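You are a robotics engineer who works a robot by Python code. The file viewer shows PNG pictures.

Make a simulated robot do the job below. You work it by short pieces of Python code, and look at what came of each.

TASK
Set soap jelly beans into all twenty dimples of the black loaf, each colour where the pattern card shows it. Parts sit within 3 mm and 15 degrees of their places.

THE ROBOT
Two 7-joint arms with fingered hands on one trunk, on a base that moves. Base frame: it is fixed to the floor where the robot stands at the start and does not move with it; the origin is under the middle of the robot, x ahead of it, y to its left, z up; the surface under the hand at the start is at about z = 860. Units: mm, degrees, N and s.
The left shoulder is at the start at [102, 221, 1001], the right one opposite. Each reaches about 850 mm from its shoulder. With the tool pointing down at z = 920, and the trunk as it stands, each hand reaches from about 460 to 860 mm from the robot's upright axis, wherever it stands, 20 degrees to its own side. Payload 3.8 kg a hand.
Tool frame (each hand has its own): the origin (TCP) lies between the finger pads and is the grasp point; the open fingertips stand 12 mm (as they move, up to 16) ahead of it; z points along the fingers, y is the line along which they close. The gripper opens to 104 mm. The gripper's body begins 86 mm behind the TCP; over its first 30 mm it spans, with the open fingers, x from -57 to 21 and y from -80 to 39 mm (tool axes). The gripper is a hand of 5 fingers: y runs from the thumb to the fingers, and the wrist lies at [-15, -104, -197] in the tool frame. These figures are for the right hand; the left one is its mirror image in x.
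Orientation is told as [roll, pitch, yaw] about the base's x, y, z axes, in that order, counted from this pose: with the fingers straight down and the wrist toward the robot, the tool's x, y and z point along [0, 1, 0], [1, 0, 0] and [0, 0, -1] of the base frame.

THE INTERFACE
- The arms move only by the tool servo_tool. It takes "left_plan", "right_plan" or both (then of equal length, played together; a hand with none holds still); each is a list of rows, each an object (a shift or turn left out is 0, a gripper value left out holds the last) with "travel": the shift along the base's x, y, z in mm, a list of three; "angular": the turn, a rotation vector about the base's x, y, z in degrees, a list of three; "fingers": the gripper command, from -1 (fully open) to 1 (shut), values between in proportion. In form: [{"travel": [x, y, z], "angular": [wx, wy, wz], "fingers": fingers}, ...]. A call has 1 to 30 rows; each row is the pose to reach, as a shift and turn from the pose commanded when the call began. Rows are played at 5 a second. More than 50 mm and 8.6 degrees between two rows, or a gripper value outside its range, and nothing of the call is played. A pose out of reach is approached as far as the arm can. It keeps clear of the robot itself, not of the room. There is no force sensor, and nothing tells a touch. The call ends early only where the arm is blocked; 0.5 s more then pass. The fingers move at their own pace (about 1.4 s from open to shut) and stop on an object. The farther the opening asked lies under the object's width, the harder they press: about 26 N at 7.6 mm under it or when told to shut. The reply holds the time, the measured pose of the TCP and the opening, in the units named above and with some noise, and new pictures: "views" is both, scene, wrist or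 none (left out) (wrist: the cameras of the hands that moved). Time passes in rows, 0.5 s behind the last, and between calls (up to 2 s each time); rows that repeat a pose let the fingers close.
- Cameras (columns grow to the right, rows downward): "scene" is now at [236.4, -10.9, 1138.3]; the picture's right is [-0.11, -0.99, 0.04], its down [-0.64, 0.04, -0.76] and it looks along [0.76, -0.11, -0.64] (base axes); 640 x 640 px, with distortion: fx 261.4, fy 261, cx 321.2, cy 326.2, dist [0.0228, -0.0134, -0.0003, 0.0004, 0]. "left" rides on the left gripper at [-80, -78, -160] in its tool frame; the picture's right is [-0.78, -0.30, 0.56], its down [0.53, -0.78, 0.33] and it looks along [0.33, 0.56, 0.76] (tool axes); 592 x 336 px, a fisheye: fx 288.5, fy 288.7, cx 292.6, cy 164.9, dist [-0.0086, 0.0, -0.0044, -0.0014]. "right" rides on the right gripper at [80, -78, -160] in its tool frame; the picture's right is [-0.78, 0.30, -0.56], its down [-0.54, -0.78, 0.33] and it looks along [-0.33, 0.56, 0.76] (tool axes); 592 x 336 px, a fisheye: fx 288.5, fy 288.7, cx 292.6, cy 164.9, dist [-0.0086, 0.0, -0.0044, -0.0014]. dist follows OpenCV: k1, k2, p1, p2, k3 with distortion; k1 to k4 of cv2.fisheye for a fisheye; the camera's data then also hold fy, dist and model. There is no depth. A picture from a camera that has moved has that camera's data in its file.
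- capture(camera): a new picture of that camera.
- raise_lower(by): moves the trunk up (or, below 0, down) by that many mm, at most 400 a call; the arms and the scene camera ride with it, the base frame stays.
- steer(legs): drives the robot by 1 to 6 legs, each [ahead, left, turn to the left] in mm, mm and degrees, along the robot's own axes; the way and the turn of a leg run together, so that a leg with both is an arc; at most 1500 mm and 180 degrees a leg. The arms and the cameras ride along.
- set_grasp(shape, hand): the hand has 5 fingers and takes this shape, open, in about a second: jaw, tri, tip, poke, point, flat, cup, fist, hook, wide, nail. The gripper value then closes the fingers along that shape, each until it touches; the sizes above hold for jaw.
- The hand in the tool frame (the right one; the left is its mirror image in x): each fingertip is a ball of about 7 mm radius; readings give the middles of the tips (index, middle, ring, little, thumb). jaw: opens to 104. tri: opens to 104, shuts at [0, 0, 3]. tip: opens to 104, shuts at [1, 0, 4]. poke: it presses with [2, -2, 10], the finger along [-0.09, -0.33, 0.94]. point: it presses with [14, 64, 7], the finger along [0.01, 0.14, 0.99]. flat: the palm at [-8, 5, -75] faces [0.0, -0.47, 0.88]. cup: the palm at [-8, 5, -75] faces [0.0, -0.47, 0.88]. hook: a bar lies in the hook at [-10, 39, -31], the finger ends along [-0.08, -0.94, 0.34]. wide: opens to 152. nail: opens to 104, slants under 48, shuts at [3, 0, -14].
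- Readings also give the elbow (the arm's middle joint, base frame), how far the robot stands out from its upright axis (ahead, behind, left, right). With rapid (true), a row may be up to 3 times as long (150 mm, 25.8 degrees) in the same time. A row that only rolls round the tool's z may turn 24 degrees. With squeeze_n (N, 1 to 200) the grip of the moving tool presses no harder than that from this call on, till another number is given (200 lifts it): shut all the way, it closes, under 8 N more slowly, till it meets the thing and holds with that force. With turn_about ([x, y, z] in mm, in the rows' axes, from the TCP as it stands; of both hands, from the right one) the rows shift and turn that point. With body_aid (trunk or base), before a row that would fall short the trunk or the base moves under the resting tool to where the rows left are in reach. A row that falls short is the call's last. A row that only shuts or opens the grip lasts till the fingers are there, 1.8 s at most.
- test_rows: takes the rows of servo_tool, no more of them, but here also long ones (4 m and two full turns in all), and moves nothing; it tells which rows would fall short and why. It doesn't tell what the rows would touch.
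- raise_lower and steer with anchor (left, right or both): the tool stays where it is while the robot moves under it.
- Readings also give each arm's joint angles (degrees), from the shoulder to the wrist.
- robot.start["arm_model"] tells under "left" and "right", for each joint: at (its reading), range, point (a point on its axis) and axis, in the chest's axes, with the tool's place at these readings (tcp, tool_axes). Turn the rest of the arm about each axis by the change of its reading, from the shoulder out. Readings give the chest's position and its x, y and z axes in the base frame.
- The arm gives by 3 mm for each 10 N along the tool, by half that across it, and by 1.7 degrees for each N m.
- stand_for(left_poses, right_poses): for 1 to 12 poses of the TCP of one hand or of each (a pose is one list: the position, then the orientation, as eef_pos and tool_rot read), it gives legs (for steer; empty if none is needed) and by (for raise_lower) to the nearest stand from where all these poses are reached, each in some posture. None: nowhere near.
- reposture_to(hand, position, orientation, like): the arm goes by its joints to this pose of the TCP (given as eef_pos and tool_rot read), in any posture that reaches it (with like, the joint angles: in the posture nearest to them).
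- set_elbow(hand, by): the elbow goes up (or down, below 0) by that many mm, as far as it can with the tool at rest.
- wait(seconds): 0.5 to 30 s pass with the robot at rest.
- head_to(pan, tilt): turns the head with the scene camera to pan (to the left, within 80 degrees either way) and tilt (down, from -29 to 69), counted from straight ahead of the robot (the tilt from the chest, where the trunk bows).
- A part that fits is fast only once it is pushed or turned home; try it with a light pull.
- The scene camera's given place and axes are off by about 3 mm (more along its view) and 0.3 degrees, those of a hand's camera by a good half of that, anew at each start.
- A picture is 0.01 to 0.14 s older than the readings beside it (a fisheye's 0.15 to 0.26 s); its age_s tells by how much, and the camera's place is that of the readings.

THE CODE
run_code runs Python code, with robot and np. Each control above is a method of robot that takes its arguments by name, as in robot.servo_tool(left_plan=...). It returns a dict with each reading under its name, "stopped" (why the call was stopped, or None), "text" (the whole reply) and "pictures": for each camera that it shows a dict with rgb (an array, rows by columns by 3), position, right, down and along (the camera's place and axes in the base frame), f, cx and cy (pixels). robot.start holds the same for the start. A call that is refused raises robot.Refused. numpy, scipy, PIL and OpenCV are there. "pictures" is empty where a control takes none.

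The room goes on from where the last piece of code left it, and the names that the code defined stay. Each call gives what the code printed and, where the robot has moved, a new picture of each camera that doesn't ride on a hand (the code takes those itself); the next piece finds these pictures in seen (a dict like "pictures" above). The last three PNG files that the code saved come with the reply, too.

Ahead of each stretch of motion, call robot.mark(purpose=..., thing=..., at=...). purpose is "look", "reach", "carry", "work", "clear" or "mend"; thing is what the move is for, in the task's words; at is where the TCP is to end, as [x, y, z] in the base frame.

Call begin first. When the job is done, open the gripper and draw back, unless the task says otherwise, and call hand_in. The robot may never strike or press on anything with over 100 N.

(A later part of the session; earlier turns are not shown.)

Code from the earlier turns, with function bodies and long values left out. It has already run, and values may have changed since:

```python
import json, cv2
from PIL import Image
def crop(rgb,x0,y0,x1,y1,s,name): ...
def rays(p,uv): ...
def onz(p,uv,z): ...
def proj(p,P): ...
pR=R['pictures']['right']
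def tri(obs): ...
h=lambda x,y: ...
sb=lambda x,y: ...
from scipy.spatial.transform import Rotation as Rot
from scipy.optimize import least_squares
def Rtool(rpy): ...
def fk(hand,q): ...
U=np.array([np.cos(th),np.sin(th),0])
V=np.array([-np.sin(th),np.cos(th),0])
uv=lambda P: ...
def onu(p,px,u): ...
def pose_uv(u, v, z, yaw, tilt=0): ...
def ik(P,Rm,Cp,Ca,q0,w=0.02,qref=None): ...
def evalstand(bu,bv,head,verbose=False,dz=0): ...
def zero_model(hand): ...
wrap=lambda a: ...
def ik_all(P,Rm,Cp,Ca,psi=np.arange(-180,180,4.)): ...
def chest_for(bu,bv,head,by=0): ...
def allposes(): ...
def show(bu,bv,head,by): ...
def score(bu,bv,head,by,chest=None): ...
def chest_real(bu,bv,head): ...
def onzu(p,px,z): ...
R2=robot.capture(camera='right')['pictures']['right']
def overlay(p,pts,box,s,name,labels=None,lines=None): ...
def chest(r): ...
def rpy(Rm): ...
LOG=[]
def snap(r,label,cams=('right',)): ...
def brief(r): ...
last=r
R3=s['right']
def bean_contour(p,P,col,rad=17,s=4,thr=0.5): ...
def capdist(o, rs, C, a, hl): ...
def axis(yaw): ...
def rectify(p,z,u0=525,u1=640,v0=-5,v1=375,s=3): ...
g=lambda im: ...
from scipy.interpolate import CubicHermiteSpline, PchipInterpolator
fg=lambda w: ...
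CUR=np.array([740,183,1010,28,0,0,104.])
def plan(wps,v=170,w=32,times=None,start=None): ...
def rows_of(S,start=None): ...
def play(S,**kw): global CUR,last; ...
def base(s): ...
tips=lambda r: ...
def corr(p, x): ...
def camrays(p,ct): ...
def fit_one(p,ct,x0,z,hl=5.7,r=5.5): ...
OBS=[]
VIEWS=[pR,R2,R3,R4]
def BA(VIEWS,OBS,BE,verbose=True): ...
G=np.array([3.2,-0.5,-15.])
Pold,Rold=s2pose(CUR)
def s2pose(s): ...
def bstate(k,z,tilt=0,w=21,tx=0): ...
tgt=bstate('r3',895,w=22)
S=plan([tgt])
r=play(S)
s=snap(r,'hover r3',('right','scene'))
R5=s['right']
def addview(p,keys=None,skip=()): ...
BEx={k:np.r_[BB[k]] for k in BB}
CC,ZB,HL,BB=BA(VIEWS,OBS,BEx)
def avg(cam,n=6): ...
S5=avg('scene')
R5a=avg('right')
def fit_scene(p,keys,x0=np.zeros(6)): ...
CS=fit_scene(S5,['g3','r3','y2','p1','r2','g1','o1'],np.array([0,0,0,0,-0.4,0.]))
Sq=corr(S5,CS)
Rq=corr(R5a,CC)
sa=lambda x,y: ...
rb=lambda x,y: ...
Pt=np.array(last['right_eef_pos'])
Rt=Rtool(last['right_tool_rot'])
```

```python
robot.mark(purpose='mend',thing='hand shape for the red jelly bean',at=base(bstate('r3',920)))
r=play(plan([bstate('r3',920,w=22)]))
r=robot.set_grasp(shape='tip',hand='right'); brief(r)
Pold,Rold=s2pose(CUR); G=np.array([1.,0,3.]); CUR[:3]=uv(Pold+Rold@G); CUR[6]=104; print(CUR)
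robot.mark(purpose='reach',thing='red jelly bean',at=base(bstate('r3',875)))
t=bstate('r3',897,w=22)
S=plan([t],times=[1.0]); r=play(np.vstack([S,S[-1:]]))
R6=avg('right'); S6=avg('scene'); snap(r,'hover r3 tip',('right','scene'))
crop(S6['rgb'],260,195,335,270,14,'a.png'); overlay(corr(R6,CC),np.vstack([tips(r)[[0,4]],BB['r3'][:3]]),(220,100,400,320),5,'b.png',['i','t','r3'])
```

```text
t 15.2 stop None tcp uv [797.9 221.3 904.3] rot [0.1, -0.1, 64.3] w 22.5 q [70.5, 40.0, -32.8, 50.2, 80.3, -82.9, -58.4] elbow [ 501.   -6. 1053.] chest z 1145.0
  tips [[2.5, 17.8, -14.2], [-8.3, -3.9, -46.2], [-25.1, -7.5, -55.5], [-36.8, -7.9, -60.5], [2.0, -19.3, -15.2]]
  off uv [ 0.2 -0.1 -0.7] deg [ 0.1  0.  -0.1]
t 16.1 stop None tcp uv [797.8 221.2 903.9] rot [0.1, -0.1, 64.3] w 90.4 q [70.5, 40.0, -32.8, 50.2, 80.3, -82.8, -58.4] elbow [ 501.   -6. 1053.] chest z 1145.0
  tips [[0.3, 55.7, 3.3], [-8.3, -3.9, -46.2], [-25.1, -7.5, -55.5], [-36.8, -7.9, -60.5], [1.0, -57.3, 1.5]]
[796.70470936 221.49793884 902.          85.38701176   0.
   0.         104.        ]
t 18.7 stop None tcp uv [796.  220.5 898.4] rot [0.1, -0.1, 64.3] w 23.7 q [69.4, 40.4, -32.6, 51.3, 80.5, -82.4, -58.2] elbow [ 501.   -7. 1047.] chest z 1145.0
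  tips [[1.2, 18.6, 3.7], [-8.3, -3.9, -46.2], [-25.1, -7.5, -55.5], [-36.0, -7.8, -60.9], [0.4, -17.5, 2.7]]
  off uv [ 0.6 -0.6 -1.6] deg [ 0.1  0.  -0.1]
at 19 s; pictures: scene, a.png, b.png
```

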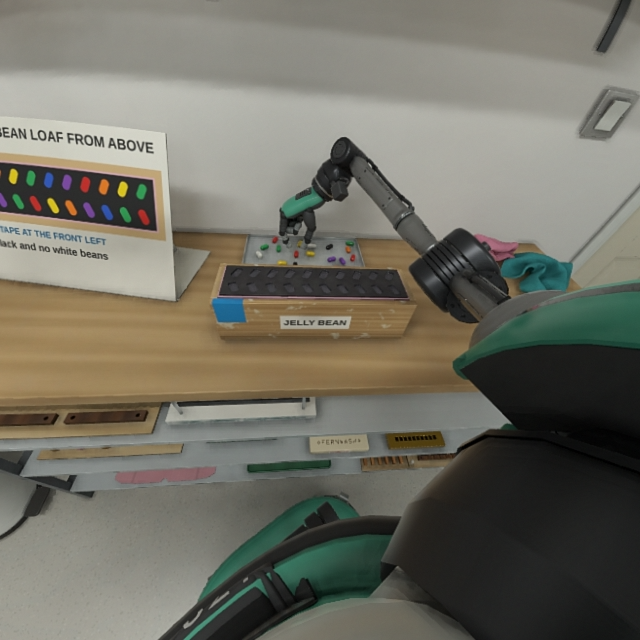

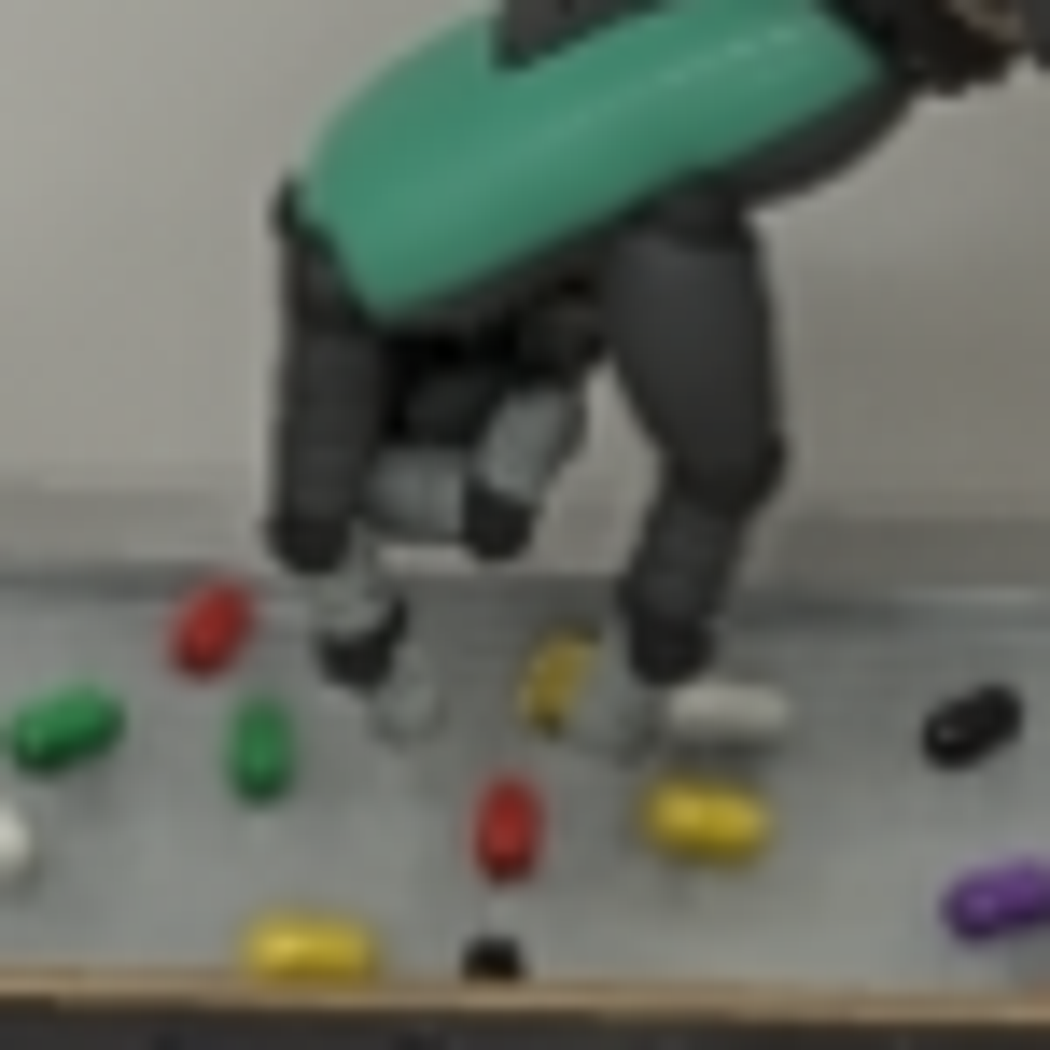

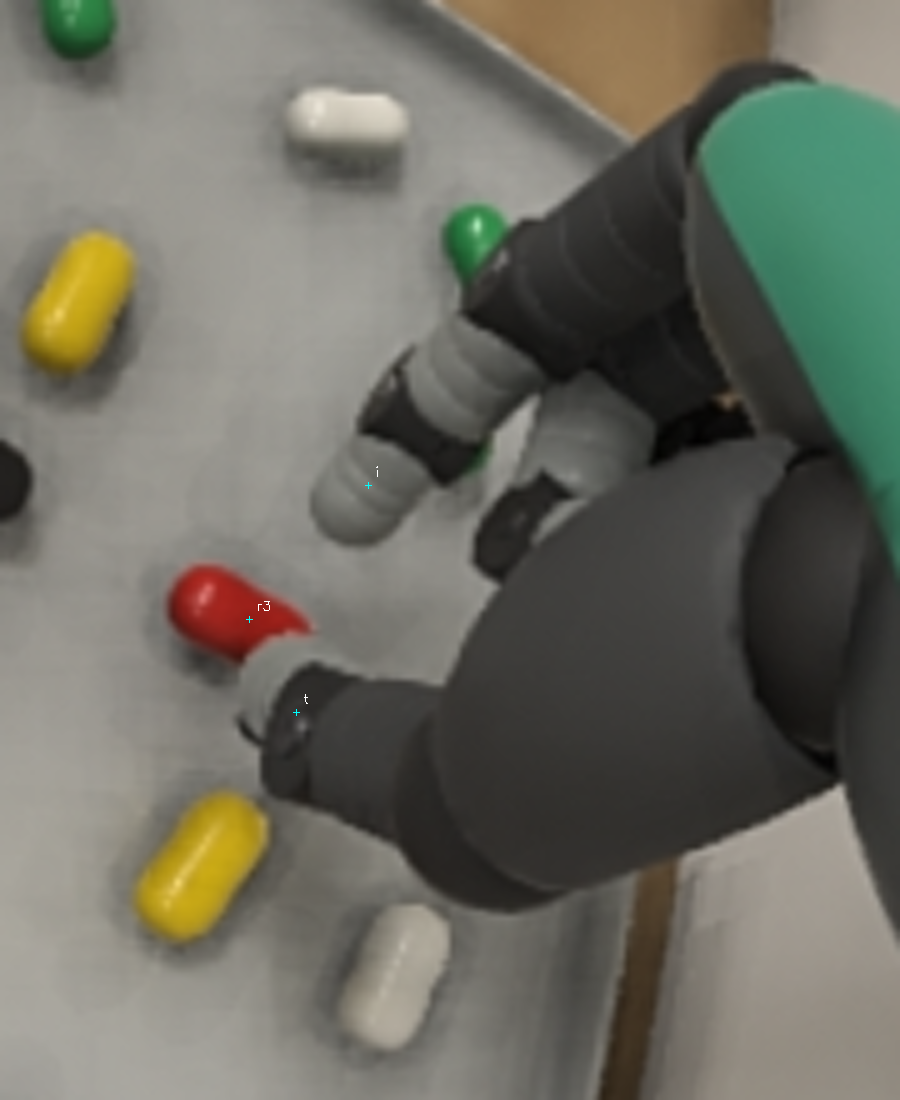

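```python
Sq=corr(S6,CS); Rq=corr(R6,CC)
sa=lambda x,y:(260+(x+.5)/14-.5,195+(y+.5)/14-.5); rb=lambda x,y:(220+(x+.5)/5-.5,100+(y+.5)/5-.5)
Pt=np.array(last['right_eef_pos']); Rt=Rtool(last['right_tool_rot'])
for n,a,b in (('thumbIP',(668,645),(320,735)),('thumbtip',(600,722),(290,685)),('indextip',(410,708),(360,497)),('indexDIP',(362,642),(420,420)),('indexPIP',(310,530),(535,295))):
    X,e=tri([(Sq,sa(*a)),(Rq,rb(*b))]); print(n,(Rt.T@(X-Pt)).round(1),e)
print('cam in tool',Rt.T@(R6['position']-Pt),Rt.T@R6['along'])
for lab,c,q,rd in LOG:
    if c=='right':
        Rt_=Rtool(rd['right_tool_rot']); print(lab,(Rt_.T@(q['position']-np.array(rd['right_eef_pos']))).round(2),(Rt_.T@q['along']).round(4),(Rt_.T@q['right']).round(4))
addview(R6,skip=('p2',))
CC,ZB,HL,BB2=BA(VIEWS,OBS,BB); BB.update(BB2)
for k in BB: print(k,uv(BB[k][:3]).round(1),BB[k][3].round(1),end=' | ')
```

```text
thumbIP [  7.8 -27.5 -19.2] [0.7, 0.7]
thumbtip [  4.1 -16.   -0.1] [0.3, 0.3]
indextip [ 1.1 17.5  3.4] [1.3, 1.3]
indexDIP [ 2.6 25.7 -9.7] [1.6, 1.6]
indexPIP [  5.4  34.8 -33.1] [0.5, 0.5]
cam in tool [  82.08844088  -76.93421389 -160.7914942 ] [-0.33405245  0.55576941  0.76128929]
hover0 [  80.57  -77.85 -161.11] [-0.3338  0.557   0.7605] [-0.7753  0.2965 -0.5576]
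hover p2 [  80.19  -78.61 -162.19] [-0.3334  0.558   0.7599] [-0.7757  0.2957 -0.5575]
hover r3 [  82.33  -77.13 -160.53] [-0.3344  0.5548  0.7618] [-0.777   0.2951 -0.5561]
hover r3 tip [  82.09  -76.93 -160.79] [-0.3341  0.5558  0.7613] [-0.7765  0.2956 -0.5564]
drop g3 3.53; drop r3 2.82; 
cam [-0.73  0.89 -0.95 -0.09 -0.05 -0.05] sd [0.93 0.68 1.18 0.08 0.07 0.09 1.57] z 872.32 hl 6.03 rms 0.267
[[ 0.08  0.08 -0.21  0.05 -0.01  0.02  5.31]
 [ 0.21  0.03  0.27  0.02  0.03 -0.09  5.37]
 [-0.4  -0.08  0.19  0.05 -0.1  -0.08  5.53]
 [-0.65  0.36  0.7   0.02 -0.05 -0.07  5.69]
 [ 0.23 -0.21 -0.49 -0.22  0.12  0.3   5.58]
 [ 0.49 -0.14 -0.52  0.07  0.   -0.09  5.59]]
b1 [705.3 235.6 872.3] 131.1 | b2 [670.4 127.7 872.3] 51.4 | b3 [680.2 314.2 872.3] 56.4 | g1 [855.4  69.  872.3] -14.2 | g2 [817.9 268.3 872.3] 90.1 | g3 [822.1 306.  872.3] 41.4 | g4 [730.4 308.3 872.3] 33.8 | o1 [824.1  78.3 872.3] 96.6 | o2 [738.4 116.1 872.3] -6.4 | o3 [706.5 127.8 872.3] 55.8 | p1 [770.3 100.7 872.3] 111.5 | p2 [750.5 180.3 872.3] 26.2 | p3 [695.   88.3 872.3] 94.1 | r1 [859.2 279.5 872.3] 71.4 | r2 [786.1  70.4 872.3] 72.8 | r3 [794.5 221.  872.3] 85.4 | r4 [672.7 191.7 872.3] 126.7 | y1 [844.7 210.7 872.3] 75.6 | y2 [799.1 183.7 872.3] -20.2 | y3 [752.7 256.3 872.3] -5.7 |
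at 19 s; pictures: none, as the robot has not moved
```

```python
rds=[robot.start,None]+[rd for lab,c,q,rd in LOG if c=='right']
rds[1]={'right_eef_pos':[636.6,-77.2,1126.2],'right_tool_rot':[0.1,0,9.9]}
MP=np.array([80.5,-77.8,-160.5]); MA=np.array([[-0.7761,0.2957,-0.5569],[0,0,0],[-0.3339,0.5564,0.7609]]); MA[1]=np.cross(MA[2],MA[0]); MA=Rot.from_matrix(MA.T).as_matrix()
def from_eef(p,rd):
    Rt_=Rtool(rd['right_tool_rot']); q=dict(p); q['position']=np.array(rd['right_eef_pos'])+Rt_@MP; q['right'],q['down'],q['along']=(Rt_@MA).T; return q
for p,rd in zip(VIEWS,rds):
    Rt_=Rtool(rd['right_tool_rot']); print((Rt_.T@(p['position']-np.array(rd['right_eef_pos']))).round(1))
V2=[from_eef(p,rd) for p,rd in zip(VIEWS,rds)]
c_,z_,h_,B_=BA(V2,OBS,BB)
for k in B_: print(k,uv(B_[k][:3]).round(1),end=' | ')
```

```text
[  80.   -77.2 -159.6]
[  81.   -79.1 -160.7]
[  80.6  -77.9 -161.1]
[  80.2  -78.6 -162.2]
[  82.3  -77.1 -160.5]
[  82.1  -76.9 -160.8]

cam [-0.18 -0.52  0.05 -0.18 -0.09 -0.22] sd [0.93 0.68 1.18 0.08 0.07 0.09 1.56] z 871.39 hl 6.04 rms 0.27
[[-0.05  0.17 -0.15  0.02 -0.04 -0.03  5.33]
 [ 0.07  0.29  0.12 -0.06  0.01 -0.06  5.38]
 [-0.3  -0.46  0.49  0.12 -0.08 -0.1   5.53]
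 [-0.02  0.18  0.04  0.08 -0.   -0.08  5.69]
 [-0.14 -0.06 -0.24 -0.25  0.09  0.32  5.6 ]
 [ 0.43 -0.15 -0.25  0.08  0.   -0.08  5.6 ]]
b1 [707.2 236.3 871.4] | b2 [672.5 128.2 871.4] | b3 [681.9 314.8 871.4] | g1 [858.1  69.5 871.4] | g2 [819.6 269.1 871.4] | g3 [823.6 306.7 871.4] | g4 [732.1 309.  871.4] | o1 [826.5  78.9 871.4] | o2 [740.5 116.7 871.4] | o3 [708.6 128.3 871.4] | p1 [772.5 101.3 871.4] | p2 [752.5 181.  871.4] | p3 [697.2  88.8 871.4] | r1 [860.7 280.3 871.4] | r2 [788.4  70.9 871.4] | r3 [796.3 221.8 871.4] | r4 [674.6 192.3 871.4] | y1 [846.6 211.5 871.4] | y2 [801.2 184.5 871.4] | y3 [754.5 257.1 871.4] |
at 19 s; pictures: none, as the robot has not moved
```

```python
def cam(p,rd):
    # mean of the reported camera pose and the one from the tool reading, corrected
    a=corr(p,CC); b=corr(from_eef(p,rd),c_); q=dict(a); q['position']=(a['position']+b['position'])/2
    A=Rot.from_matrix((np.stack([a['right'],a['down'],a['along']],1)+np.stack([b['right'],b['down'],b['along']],1))/2).as_matrix(); q['right'],q['down'],q['along']=A.T; return q
Amat=lambda q:np.stack([q['right'],q['down'],q['along']],1)
ZB=871.8
q=cam(R6,last); Pt=np.array(last['right_eef_pos']); Rt=Rtool(last['right_tool_rot'])
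mid=(onz(q,[rb(290,685)],Pt[2]-2)[0]+onz(q,[rb(360,497)],Pt[2]-3.5)[0])/2; print('pinch in tool',Rt.T@(mid-Pt))
print('pinch by readings',np.mean(np.array(last['right_fingertips'])[[0,4]],0))
ct=bean_contour(q,BB['r3'][:3],'r'); x,e=fit_one(q,ct,BB['r3'],ZB,6.0,5.6); print(uv([x[0],x[1],ZB]),x[2:],e)
print('pinch now',uv(mid))
Xb=uv([x[0],x[1],ZB]); pin=(uv(mid)+uv(Pt+Rt@G))/2; print(pin)
CUR[:3]=pin
t=[Xb[0],Xb[1]+0.7,872.6,85.4,0,0,17]
S=plan([[t[0],t[1],884,85.4,0,0,17],t],times=[0.45,0.55]); r=play(S)
R7=avg('right'); S7=avg('scene')
crop(S7['rgb'],260,200,335,275,14,'a.png'); crop(R7['rgb'],220,100,400,320,5,'b.png')
```

```text
pinch in tool [1.49113147 0.77832755 2.75396934]
pinch by readings [0.8  0.55 3.2 ]
[794.50728969 220.85551084 871.8       ] [87.04072035  5.52795344] 2.8154902849511982
pinch now [794.61750471 221.42691204 895.65      ]
[794.83016055 221.01916852 895.52587723]
t 20.2 stop None tcp uv [794.6 222.3 876.3] rot [0.1, -0.1, 64.3] w 18.2 q [67.4, 39.8, -32.4, 50.3, 80.4, -80.4, -59.8] elbow [ 498.   -8. 1041.] chest z 1145.0
  tips [[0.4, 16.3, 2.8], [-8.3, -3.9, -46.2], [-24.9, -6.7, -55.5], [-37.6, -8.6, -61.9], [0.1, -17.3, 3.2]]
  off uv [-0.9  0.9  0.7] deg [ 0.1  0.  -0.1]
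at 20 s; pictures: scene, a.png, b.png
```

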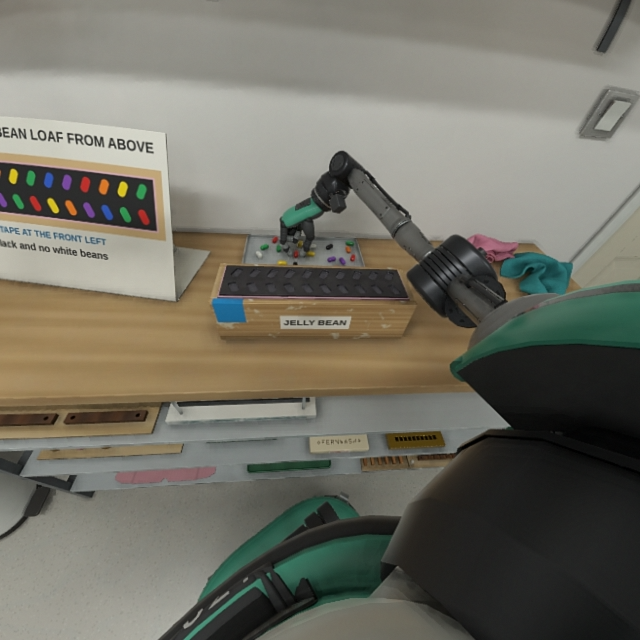

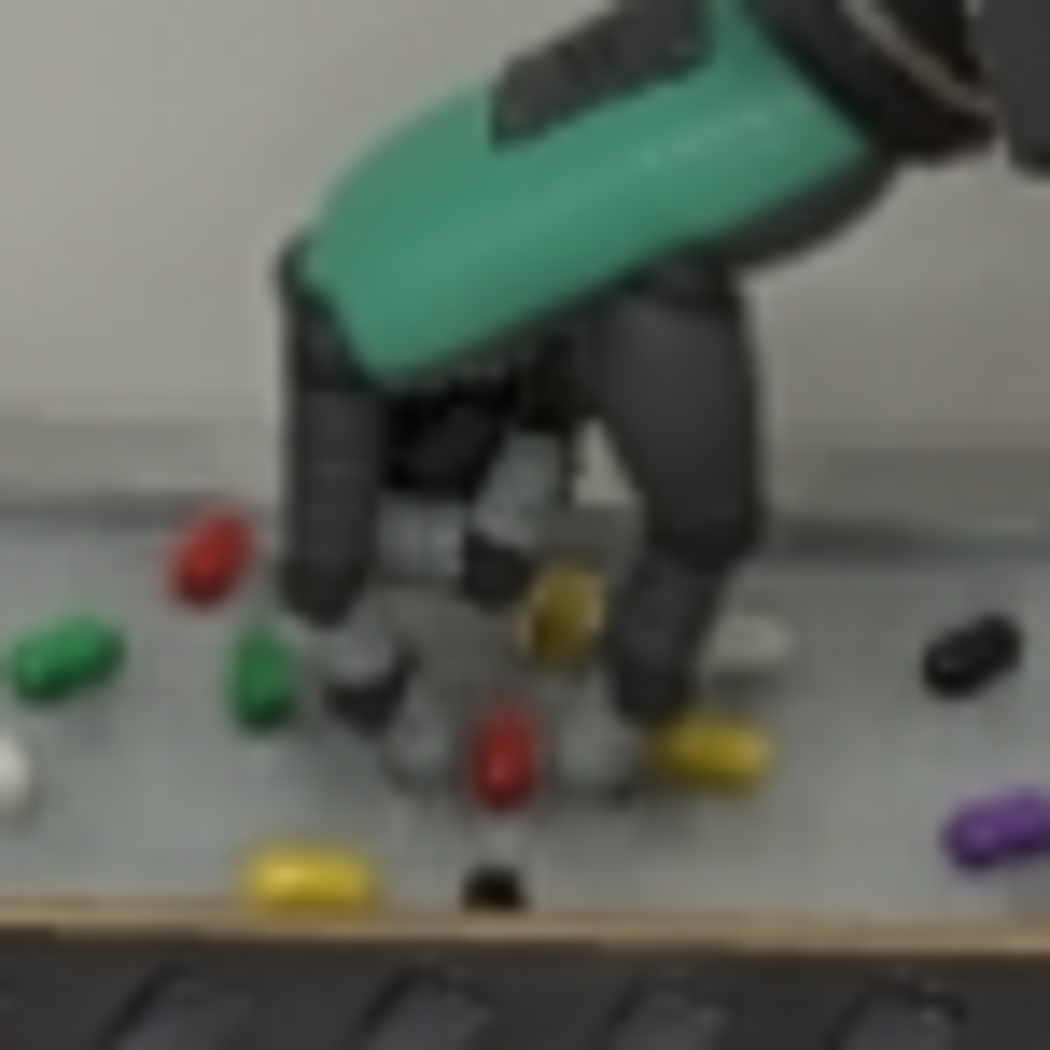

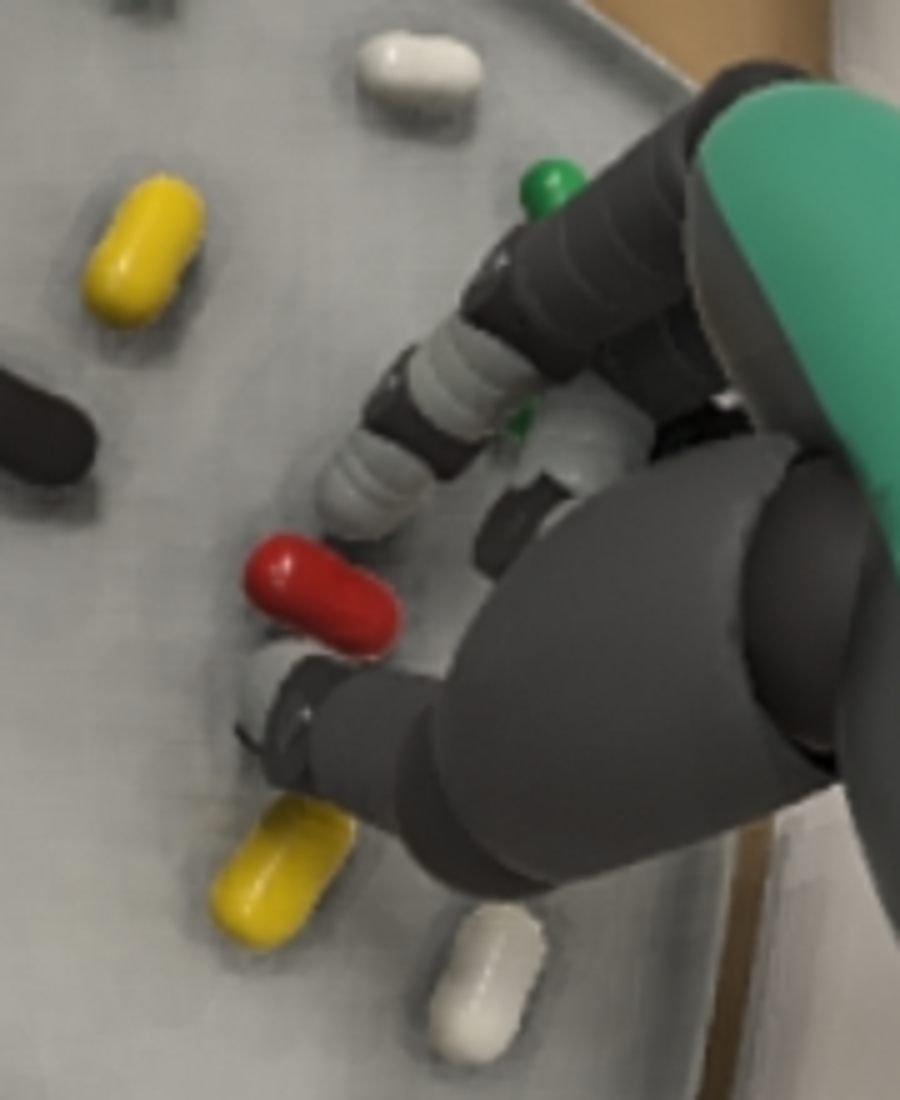

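```python
def grip(w,n=1,**kw):
    s=CUR.copy(); s[6]=w; return play(np.array([s]*n),**kw)
r=grip(0,1,squeeze_n=5)
R8=avg('right',3); crop(R8['rgb'],250,160,350,280,8,'a.png')
```

```text
t 21.5 stop None tcp uv [794.5 222.4 876.3] rot [0.1, -0.1, 64.3] w 11.7 q [67.4, 39.8, -32.4, 50.3, 80.4, -80.4, -59.8] elbow [ 498.   -8. 1041.] chest z 1145.0
  tips [[1.4, 12.3, 3.6], [-8.6, -4.3, -51.1], [-25.1, -6.5, -59.5], [-35.9, -8.5, -66.7], [0.2, -12.2, 2.4]]
  off uv [-1.   0.9  0.7] deg [ 0.1  0.  -0.1]
at 21 s; pictures: scene, a.png
```

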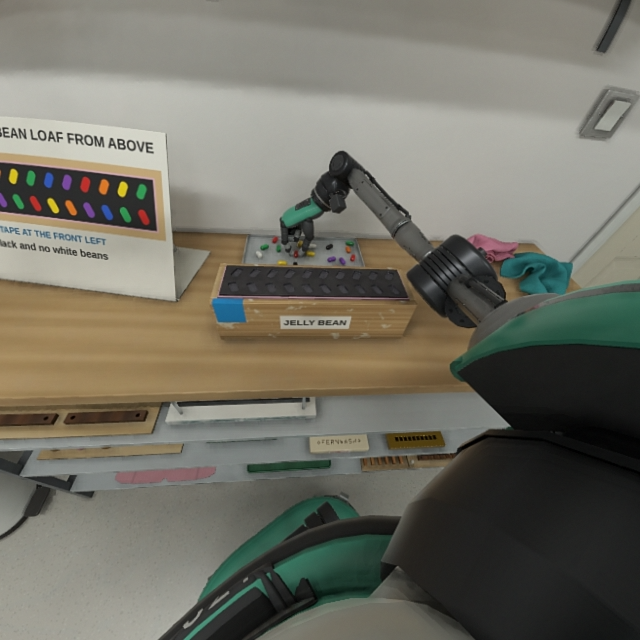

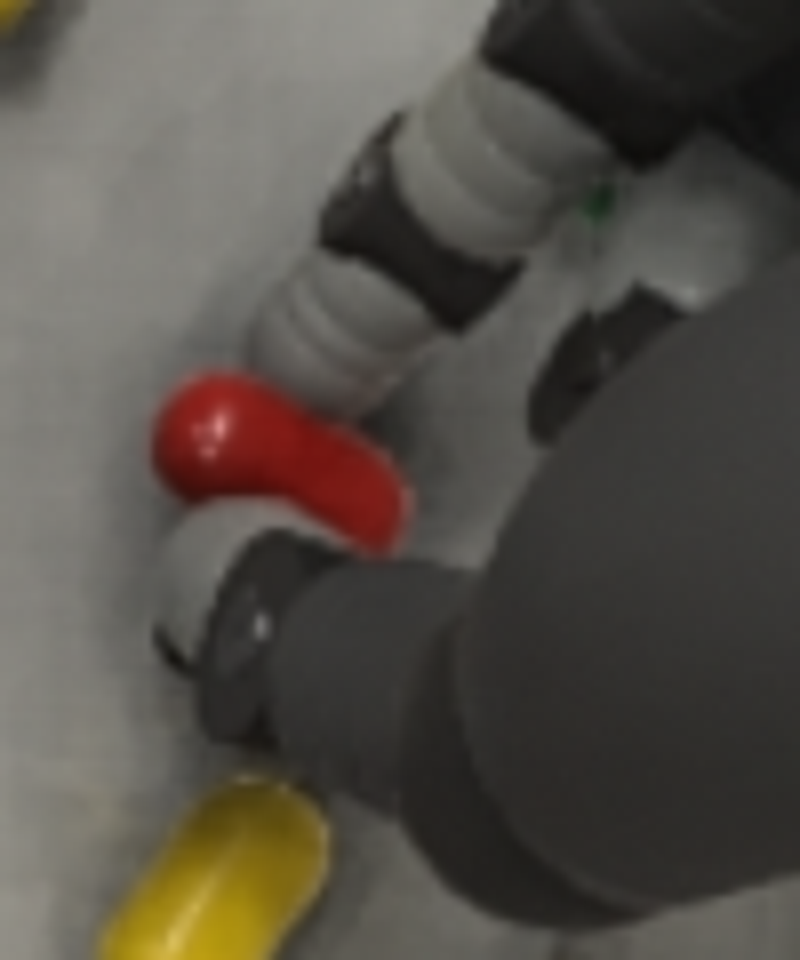

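```python
def plan(wps,v=170,w=32,times=None,start=None):
    X=np.array([CUR if start is None else start]+[list(x) for x in wps],float)
    dt=[]
    for i,(a,b) in enumerate(zip(X[:-1],X[1:])):
        t=max(np.linalg.norm(b[:3]-a[:3])/v,np.linalg.norm(b[3:6]-a[3:6])/w,0.2)
        if i==0: t+=0.12
        if i==len(X)-2: t+=0.15
        if times is not None and times[i]: t=max(t,times[i])
        dt.append(t)
    T=np.r_[0,np.cumsum(dt)]
    d=PchipInterpolator(T,X).derivative()(T); d[0]=0; d[-1]=0
    sp=CubicHermiteSpline(T,X,d); n=int(np.ceil(T[-1]/0.2-1e-6))
    while True:
        tt=np.linspace(0,T[-1],n+1); S=sp(tt); ps=[s2pose(s) for s in S]
        S[:,6]=X[np.clip(np.searchsorted(T,tt-1e-6),0,len(X)-1),6]   # the opening changes in one step
        st=max(np.linalg.norm(b[0]-a[0]) for a,b in zip(ps[:-1],ps[1:])); an=max(np.degrees(Rot.from_matrix(b[1]@a[1].T).magnitude()) for a,b in zip(ps[:-1],ps[1:]))
        if st<48 and an<8.4: return S[1:]
        n+=1
def check(S):
    t=robot.test_rows(right_plan=rows_of(S))['text'].split('right fingertips')[0].strip(); print(len(S),'rows:',t); return t.startswith('every row')
robot.mark(purpose='carry',thing='red jelly bean to back row dimple 1',at=base([596,333,968,70,0,0,0]))
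c=CUR.copy()
S=plan([[c[0],c[1],895,c[3],0,0,0],[745,255,978,80,0,0,0],[640,312,997,73,0,0,0],[596,333,982,70,0,0,0]],times=[0.6,0,0,0.7])
print(S[:,:4].round()); 
if check(S):
    r=play(S); R9=avg('right'); S9=avg('scene'); snap(r,'over back1',('right','scene'))
    crop(R9['rgb'],0,0,592,336,2,'right.png'); crop(S9['rgb'],195,220,295,320,10,'a.png')
```

```text
[[795. 222. 875.  85.]
 [795. 222. 883.  85.]
 [795. 222. 893.  85.]
 [790. 225. 911.  85.]
 [774. 236. 943.  83.]
 [754. 249. 972.  81.]
 [732. 263. 983.  79.]
 [702. 279. 990.  77.]
 [670. 296. 995.  75.]
 [645. 310. 997.  73.]
 [628. 318. 995.  72.]
 [612. 326. 990.  71.]
 [601. 331. 985.  70.]
 [596. 333. 982.  70.]]
14 rows: every row is in reach
t 24.8 stop None tcp uv [597.6 332.8 985.9] rot [0.1, -0.1, 48.8] w 10.0 q [60.5, 47.7, -36.3, 110.4, 68.2, -82.4, 6.5] elbow [ 483.  -48. 1030.] chest z 1146.2
  tips [[1.4, 12.3, 3.6], [-9.9, -1.8, -57.7], [-24.6, -5.1, -64.7], [-37.2, -5.9, -69.1], [1.1, -12.0, 2.0]]
  off uv [0.7 0.1 0.9] deg [ 0.1  0.  -0.2]
at 25 s; pictures: scene, right.png, a.png
```

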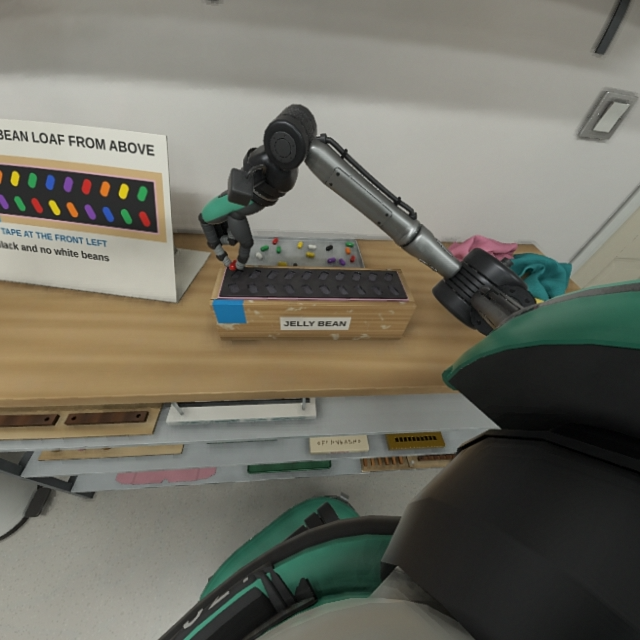

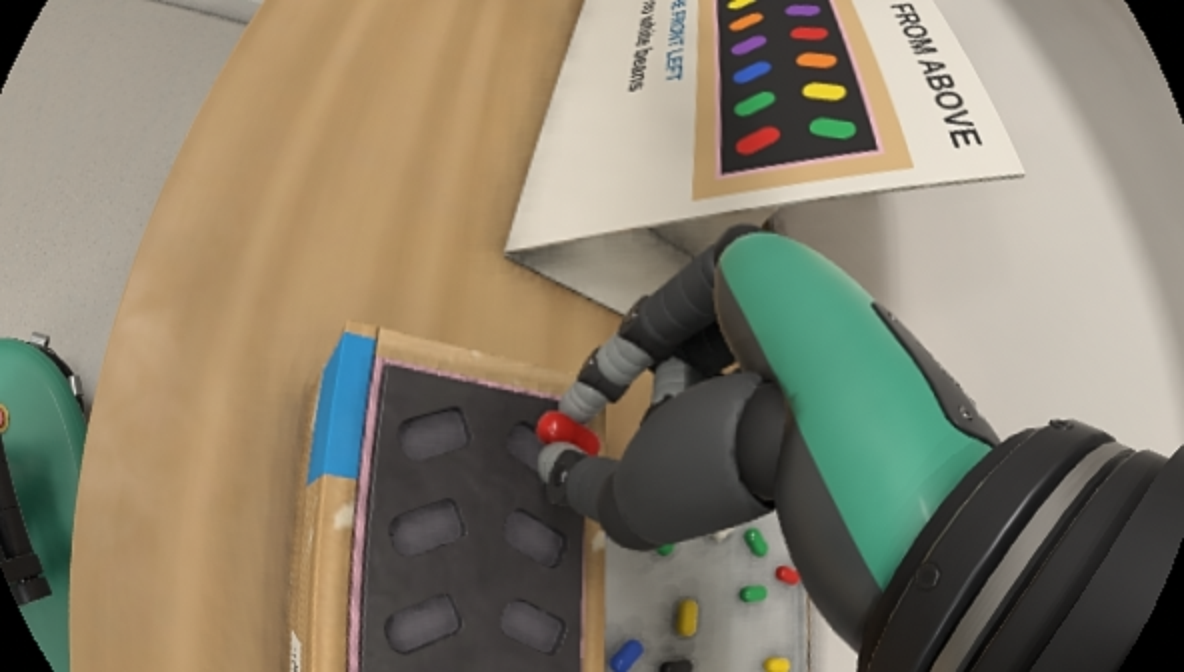

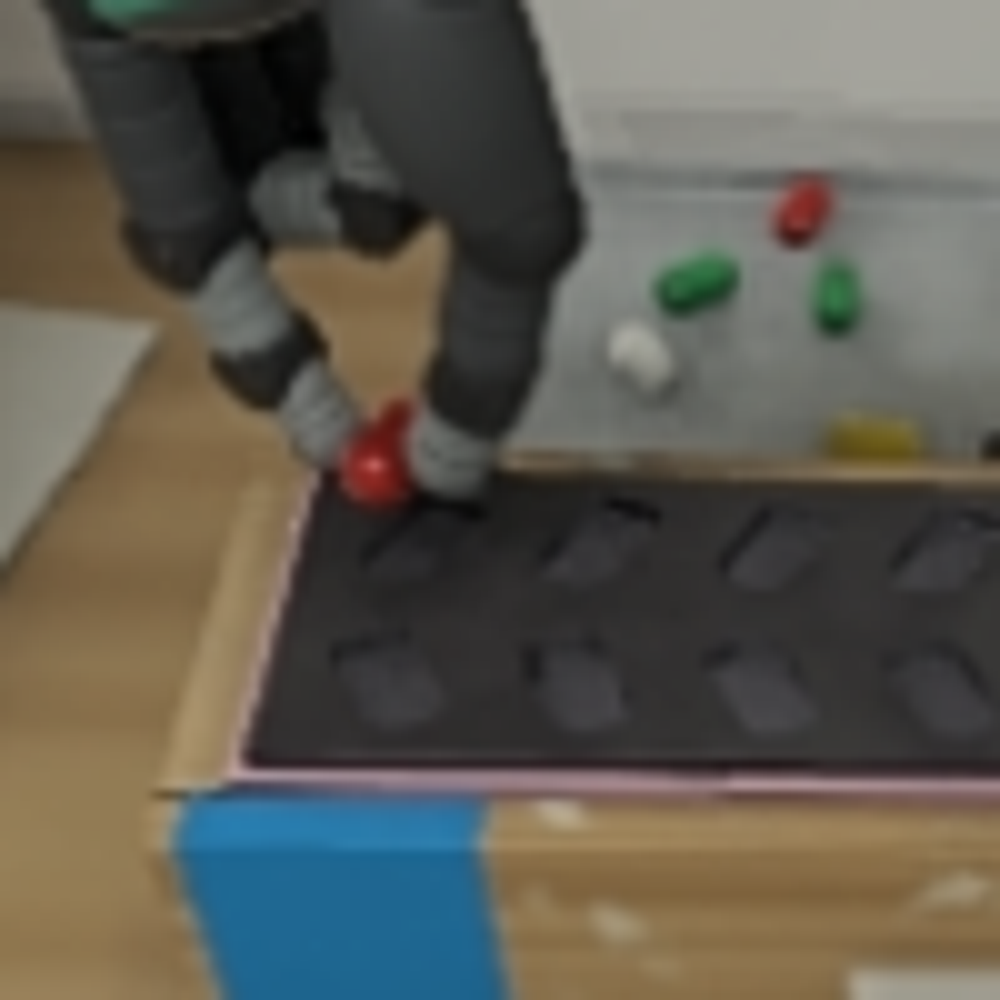

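```python
def dimple(LF,row,col):
    # LF: u,v of the middle, turn, top z, pitch, row gap, slant, half length, half width, corner radius, depth ; row 0 = back
    a=np.radians(LF[2]); du=(0.5-row)*LF[5]; dv=(4.5-col)*LF[4]
    return LF[0]+du*np.cos(a)-dv*np.sin(a),LF[1]+du*np.sin(a)+dv*np.cos(a),LF[2]+(-LF[6] if row==0 else LF[6])
def sdf(x,y,LF):
    qx=np.abs(x)-(LF[7]-LF[9]); qy=np.abs(y)-(LF[8]-LF[9]); mx=np.maximum(qx,0); my=np.maximum(qy,0); n=np.hypot(mx,my)+1e-9
    return n+np.minimum(np.maximum(qx,qy),0)-LF[9],np.sign(x)*mx/n,np.sign(y)*my/n
def handmask(p):
    m=np.zeros(p['rgb'].shape[:2],np.uint8)
    cv2.fillPoly(m,[np.array([[262,205],[272,196],[305,150],[355,108],[400,108],[592,200],[592,336],[400,336],[345,305],[300,300],[258,275],[256,235]])],1); return m>0
def patches(p,q,LF,skip=(),mask=None):
    H,W=p['rgb'].shape[:2]; out=[]; gray=p['rgb'].astype(float).mean(2); ch=p['rgb'].max(2).astype(int)-p['rgb'].min(2)
    bad=cv2.dilate(((ch>22)|(gray>150)).astype(np.uint8),np.ones((5,5)))>0
    if mask is not None: bad|=mask
    for row in (0,1):
        for col in range(10):
            if (row,col) in skip: continue
            u,v,a=dimple(LF,row,col); C=u*U+v*V+[0,0,LF[3]]
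            if (C-q['position'])@q['along']<0.5*np.linalg.norm(C-q['position']): continue
            e1=np.cos(np.radians(a))*U+np.sin(np.radians(a))*V; e2=np.cross([0,0,1],e1)
            poly=proj(q,[C+e1*sx*17+e2*sy*11.5 for sx,sy in ((1,1),(1,-1),(-1,-1),(-1,1))])
            if poly.min()<2 or poly[:,0].max()>W-2 or poly[:,1].max()>H-2: continue
            m=np.zeros((H,W),np.uint8); cv2.fillPoly(m,[poly.round().astype(np.int32)],1); m=m>0
            if (bad&m).sum()>0.2*m.sum(): continue
            ys,xs=np.nonzero(m&~bad); cr=camrays(p,np.c_[xs,ys])
            out.append((row,col,cr,gray[ys,xs],np.c_[np.ones(len(xs)),xs-xs.mean(),ys-ys.mean()]))
    return out
def patch_res(q,LF,pt,blur=0.55):
    row,col,cr,I,Bg=pt; rs=cr@Amat(q).T; o=uv(q['position']); rs=uv(rs); u,v,a=dimple(LF,row,col); ca,sn=np.cos(np.radians(a)),np.sin(np.radians(a))
    sg=blur*np.linalg.norm(o-[u,v,LF[3]])/q['f']; ins=[]
    for z in (LF[3],LF[3]-LF[10]):
        X=o+rs*((z-o[2])/rs[:,2:3]); du=X[:,0]-u; dv=X[:,1]-v
        d,nx,ny=sdf(du*ca+dv*sn,-du*sn+dv*ca,LF); ins.append((1/(1+np.exp(np.clip(d/sg*1.7,-30,30))),nx,ny))
    fl=np.minimum(ins[0][0],ins[1][0]); wl=ins[0][0]-fl
    A=np.c_[Bg,fl,wl,wl*ins[1][1],wl*ins[1][2]]
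    co=np.linalg.solve(A.T@A+np.diag([0,0,0,0,.05,.5,.5]),A.T@I)
    return (A@co-I)/np.sqrt(len(I))/max(co[0],20)*60
LF=np.array([576.5,187.5,0.25,961,32.2,40.5,22,12.8,6.8,4.5,3.5])
rd9={k:v for k,v in last.items() if k not in('pictures','text')}
LV=[(pR,cam(pR,rds[0]),None),(R2,cam(R2,rds[1]),None),(R3,cam(R3,rds[2]),None),(R9,cam(R9,rd9),handmask(R9))]
def fit_loaf(LV,LF):
    PT=[patches(p,q,LF,mask=m) for p,q,m in LV]; nv=len(LV); print([len(x) for x in PT])
    def f(x):
        vw=x[11:].reshape(nv,6); res=[(vw[:,:3]/0.5).ravel()*0.3,(vw[:,3:]/0.08).ravel()*0.3]
        for (p,q,m),pts,c in zip(LV,PT,vw):
            q2=corr(q,c); res+=[patch_res(q2,x[:11],pt) for pt in pts]
        return np.concatenate(res)
    s=least_squares(f,np.r_[LF,np.zeros(6*nv)],x_scale=np.r_[[1,1,.2,1,.1,1,1,1,1,1,1],np.tile([.5,.5,.5,.1,.1,.1],nv)],max_nfev=25)
    print(s.x[:11].round(2),s.cost); print(s.x[11:].reshape(nv,6).round(2)); return s.x[:11],s.x[11:].reshape(nv,6)
LF,vw=fit_loaf(LV,LF)
def outlines(LF,z=None):
    out=[]; t=np.linspace(0,2*np.pi,41)
    x=np.sign(np.cos(t))*(LF[7]-LF[9])+LF[9]*np.cos(t); y=np.sign(np.sin(t+1e-9))*(LF[8]-LF[9])+LF[9]*np.sin(t)
    for row in (0,1):
        for col in range(10):
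            u,v,a=dimple(LF,row,col); ca,sn=np.cos(np.radians(a)),np.sin(np.radians(a))
            out.append(np.outer(u+x*ca-y*sn,U)+np.outer(v+x*sn+y*ca,V)+[0,0,LF[3] if z is None else z])
    return out
q9=corr(LV[3][1],vw[3]); qq=dict(q9); qq['rgb']=g(R9['rgb'])
overlay(qq,None,(170,170,320,336),6,'a.png',lines=outlines(LF))
```

```text
[14, 17, 4, 3]
[5.7439e+02 1.8641e+02 2.1000e-01 9.6633e+02 3.1910e+01 4.0180e+01
 2.5820e+01 1.2420e+01 7.0300e+00 5.4000e+00 6.1700e+00] 539.2535972794008
[[ 0.26 -0.55 -0.32 -0.14 -0.24  0.15]
 [-0.74  0.46  0.21 -0.08 -0.02  0.07]
 [ 1.12 -0.9  -0.14 -0.08 -0.32  0.13]
 [-1.08  0.53  0.13  0.02 -0.1  -0.2 ]]
at 25 s; pictures: a.png
```

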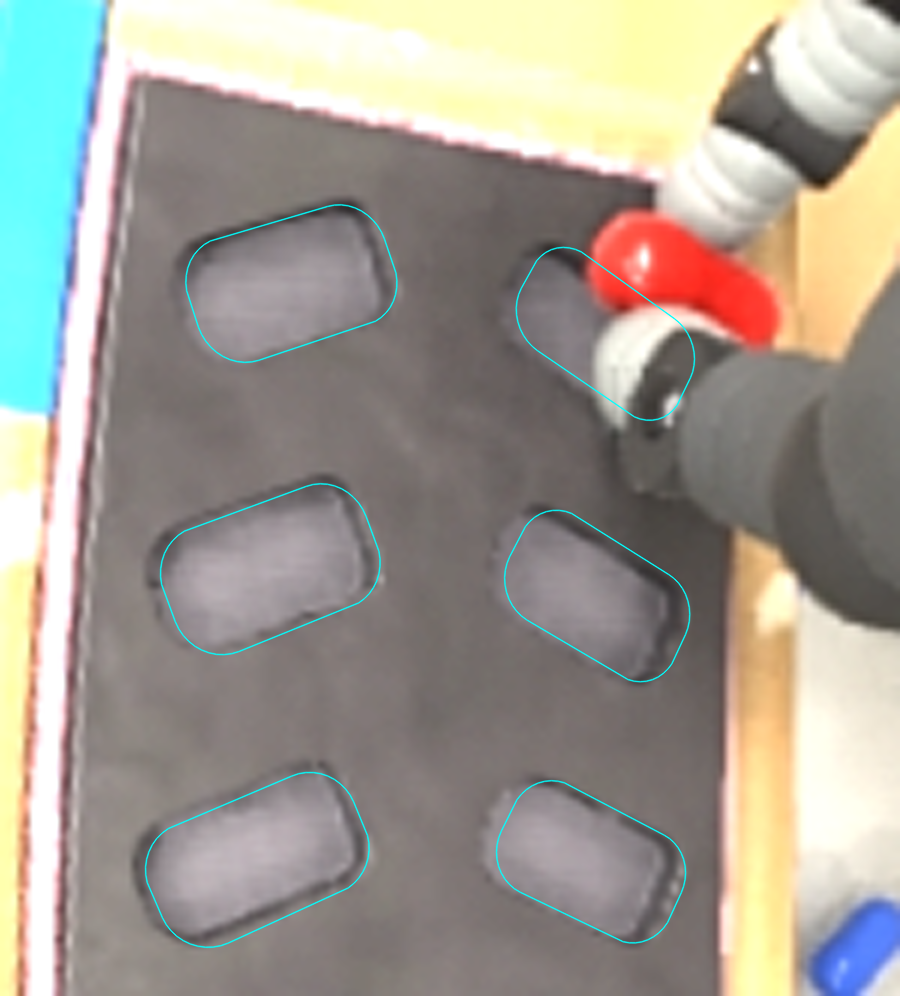

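```python
def patch_res(q,LF,pt,blur=0.6):
    row,col,cr,I,Bg=pt; rs=cr@Amat(q).T; o=uv(q['position']); rs=uv(rs); u,v,a=dimple(LF,row,col); ca,sn=np.cos(np.radians(a)),np.sin(np.radians(a))
    sg=blur*np.linalg.norm(o-[u,v,LF[3]])/q['f']; ins=[]
    for z in (LF[3],LF[3]-LF[10]):
        X=o+rs*((z-o[2])/rs[:,2:3]); du=X[:,0]-u; dv=X[:,1]-v
        d,nx,ny=sdf(du*ca+dv*sn,-du*sn+dv*ca,LF); ins.append((1/(1+np.exp(np.clip(d/sg*1.7,-30,30))),nx,ny,d))
    fl=np.minimum(ins[0][0],ins[1][0]); wl=ins[0][0]-fl
    A=np.c_[Bg,fl,wl,wl*ins[1][1],wl*ins[1][2],fl*np.exp(np.minimum(ins[1][3],0)/2.5)]
    co=np.linalg.solve(A.T@A+np.diag([0,0,0,0,.05,.5,.5,.2]),A.T@I)
    return (A@co-I)/np.sqrt(len(I))/max(co[0],20)*60
def patches(p,q,LF,skip=(),mask=None):
    H,W=p['rgb'].shape[:2]; out=[]; gray=p['rgb'].astype(float).mean(2); ch=p['rgb'].max(2).astype(int)-p['rgb'].min(2)
    bad=cv2.dilate(((ch>22)|(gray>150)).astype(np.uint8),np.ones((3,3)))>0
    if mask is not None: bad|=mask
    for row in (0,1):
        for col in range(10):
            if (row,col) in skip: continue
            u,v,a=dimple(LF,row,col); C=u*U+v*V+[0,0,LF[3]]
            if (C-q['position'])@q['along']<0.5*np.linalg.norm(C-q['position']): continue
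            e1=np.cos(np.radians(a))*U+np.sin(np.radians(a))*V; e2=np.cross([0,0,1],e1); t=np.linspace(0,2*np.pi,24)
            poly=proj(q,C+np.outer(6*np.sign(np.cos(t))+10.5*np.cos(t),e1)+np.outer(10.5*np.sin(t),e2))
            if poly.min()<1 or poly[:,0].max()>W-1 or poly[:,1].max()>H-1: continue
            m=np.zeros((H,W),np.uint8); cv2.fillPoly(m,[poly.round().astype(np.int32)],1); m=m>0
            if (bad&m).sum()>0.25*m.sum(): continue
            ys,xs=np.nonzero(m&~bad); cr=camrays(p,np.c_[xs,ys])
            out.append((row,col,cr,gray[ys,xs],np.c_[np.ones(len(xs)),xs-xs.mean(),ys-ys.mean()]))
    return out
def handmask(p):
    m=np.zeros(p['rgb'].shape[:2],np.uint8)
    cv2.fillPoly(m,[np.array([[267,205],[280,196],[305,150],[355,108],[400,108],[592,200],[592,336],[400,336],[345,280],[305,278],[270,254],[266,235]])],1); return m>0
LV[3]=(R9,cam(R9,rd9),handmask(R9))
LF0=np.array([575.5,187,0.25,963,32,40,25,13,7,5,3.])
LF,vw=fit_loaf(LV,LF0)
ims=[]
for i,box,s_ in ((3,(185,190,305,336),6),(2,(0,130,120,336),4.25)):
    qq=corr(LV[i][1],vw[i]); qq['rgb']=np.clip((LV[i][0]['rgb'].astype(float)-25)*2.6,0,255).astype(np.uint8)
    overlay(qq,None,box,s_,'t%d.tmp.png'%i,lines=outlines(LF)); ims.append(np.array(Image.open('t%d.tmp.png'%i))[:875])
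import os; [os.remove('t%d.tmp.png'%i) for i in (2,3)]
Image.fromarray(np.hstack(ims)).save('a.png')
```

```text
[14, 17, 4, 5]
[5.7540e+02 1.8608e+02 2.2000e-01 9.6487e+02 3.1930e+01 4.0160e+01
 2.5340e+01 1.3620e+01 7.9200e+00 6.6500e+00 3.7600e+00] 409.1122248625764
[[-0.19  0.32  0.12  0.08 -0.09  0.05]
 [-0.34 -0.39  0.37 -0.16  0.   -0.03]
 [ 0.41 -0.63  0.02 -0.07 -0.12  0.11]
 [-0.31  0.42 -0.7  -0.02 -0.06 -0.11]]
at 25 s; pictures: a.png
```

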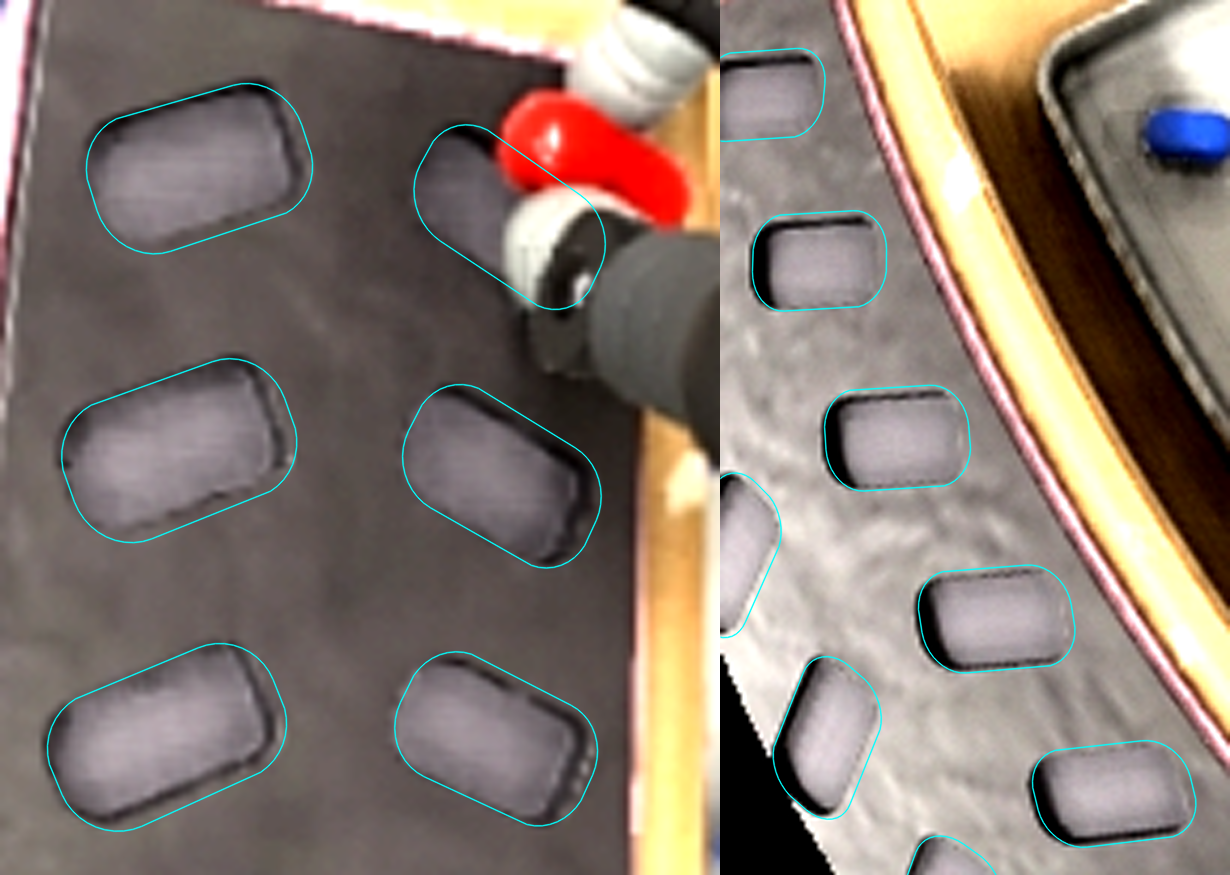

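```python
THUMB=np.array([[267,234],[269,227],[274,222.0],[281,220.5],[287,222],[292,225.5],[300,228],[312,229],[312,260],[267,260]],np.float32)
def inhand(p,rd,q,col,zt=4.5,show=None,tilt=0):
    Rt=Rtool(rd['right_tool_rot']); Pt=np.array(rd['right_eef_pos'])
    C0=onz(q,[(284.5,216.5)],Pt[2]-zt)[0]
    ct=bean_contour(q,C0,col)
    if ct is None: return None
    keep=np.array([cv2.pointPolygonTest(THUMB,(float(x),float(y)),True)<-1.2 for x,y in ct]); rs=rays(q,ct[keep])
    y0=rd['right_tool_rot'][2]+21
    f=lambda x:np.r_[capdist(q['position'],rs,np.array([x[0],x[1],Pt[2]-zt]),axis(x[2]),6.0)-x[3],(x[3]-5.6)*3]
    s=least_squares(f,[C0[0],C0[1],y0,5.6],loss='cauchy',f_scale=0.5); x=s.x; C=np.array([x[0],x[1],Pt[2]-zt])
    if show:
        a=axis(x[2]); overlay(q,[C,C+6*a,C-6*a],(255,185,315,250),10,show)
    return C,x[2],Rt.T@(C-Pt),x[2]-y0,np.percentile(np.abs(s.fun),90)
for nm,p,rd in (('at pick',R8,{'right_eef_pos':[794.5*U[0]+222.4*V[0],794.5*U[1]+222.4*V[1],876.3],'right_tool_rot':[0.1,-0.1,64.3]}),('now',R9,rd9)):
    o=inhand(p,rd,cam(p,rd),'r',show='b.png'); print(nm,uv(o[0]).round(1),np.round(o[1],1),o[2].round(1),np.round(o[3:],2))
q9=corr(LV[3][1],vw[3]); o=inhand(R9,rd9,q9,'r'); print(uv(o[0]).round(1),o[1],'dimple',np.round(dimple(LF,0,0),1))
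```

```text
at pick [794.2 222.5 871.8] 86.8 [0.3 0.  4.5] [1.53 0.18]
now [597.1 333.6 981.4] 70.4 [0.7 0.6 4.5] [0.58 0.33]
[596.6 332.9 981.4] 70.47304381630562 dimple [594.9 329.8 -25.1]
at 25 s; pictures: b.png
```

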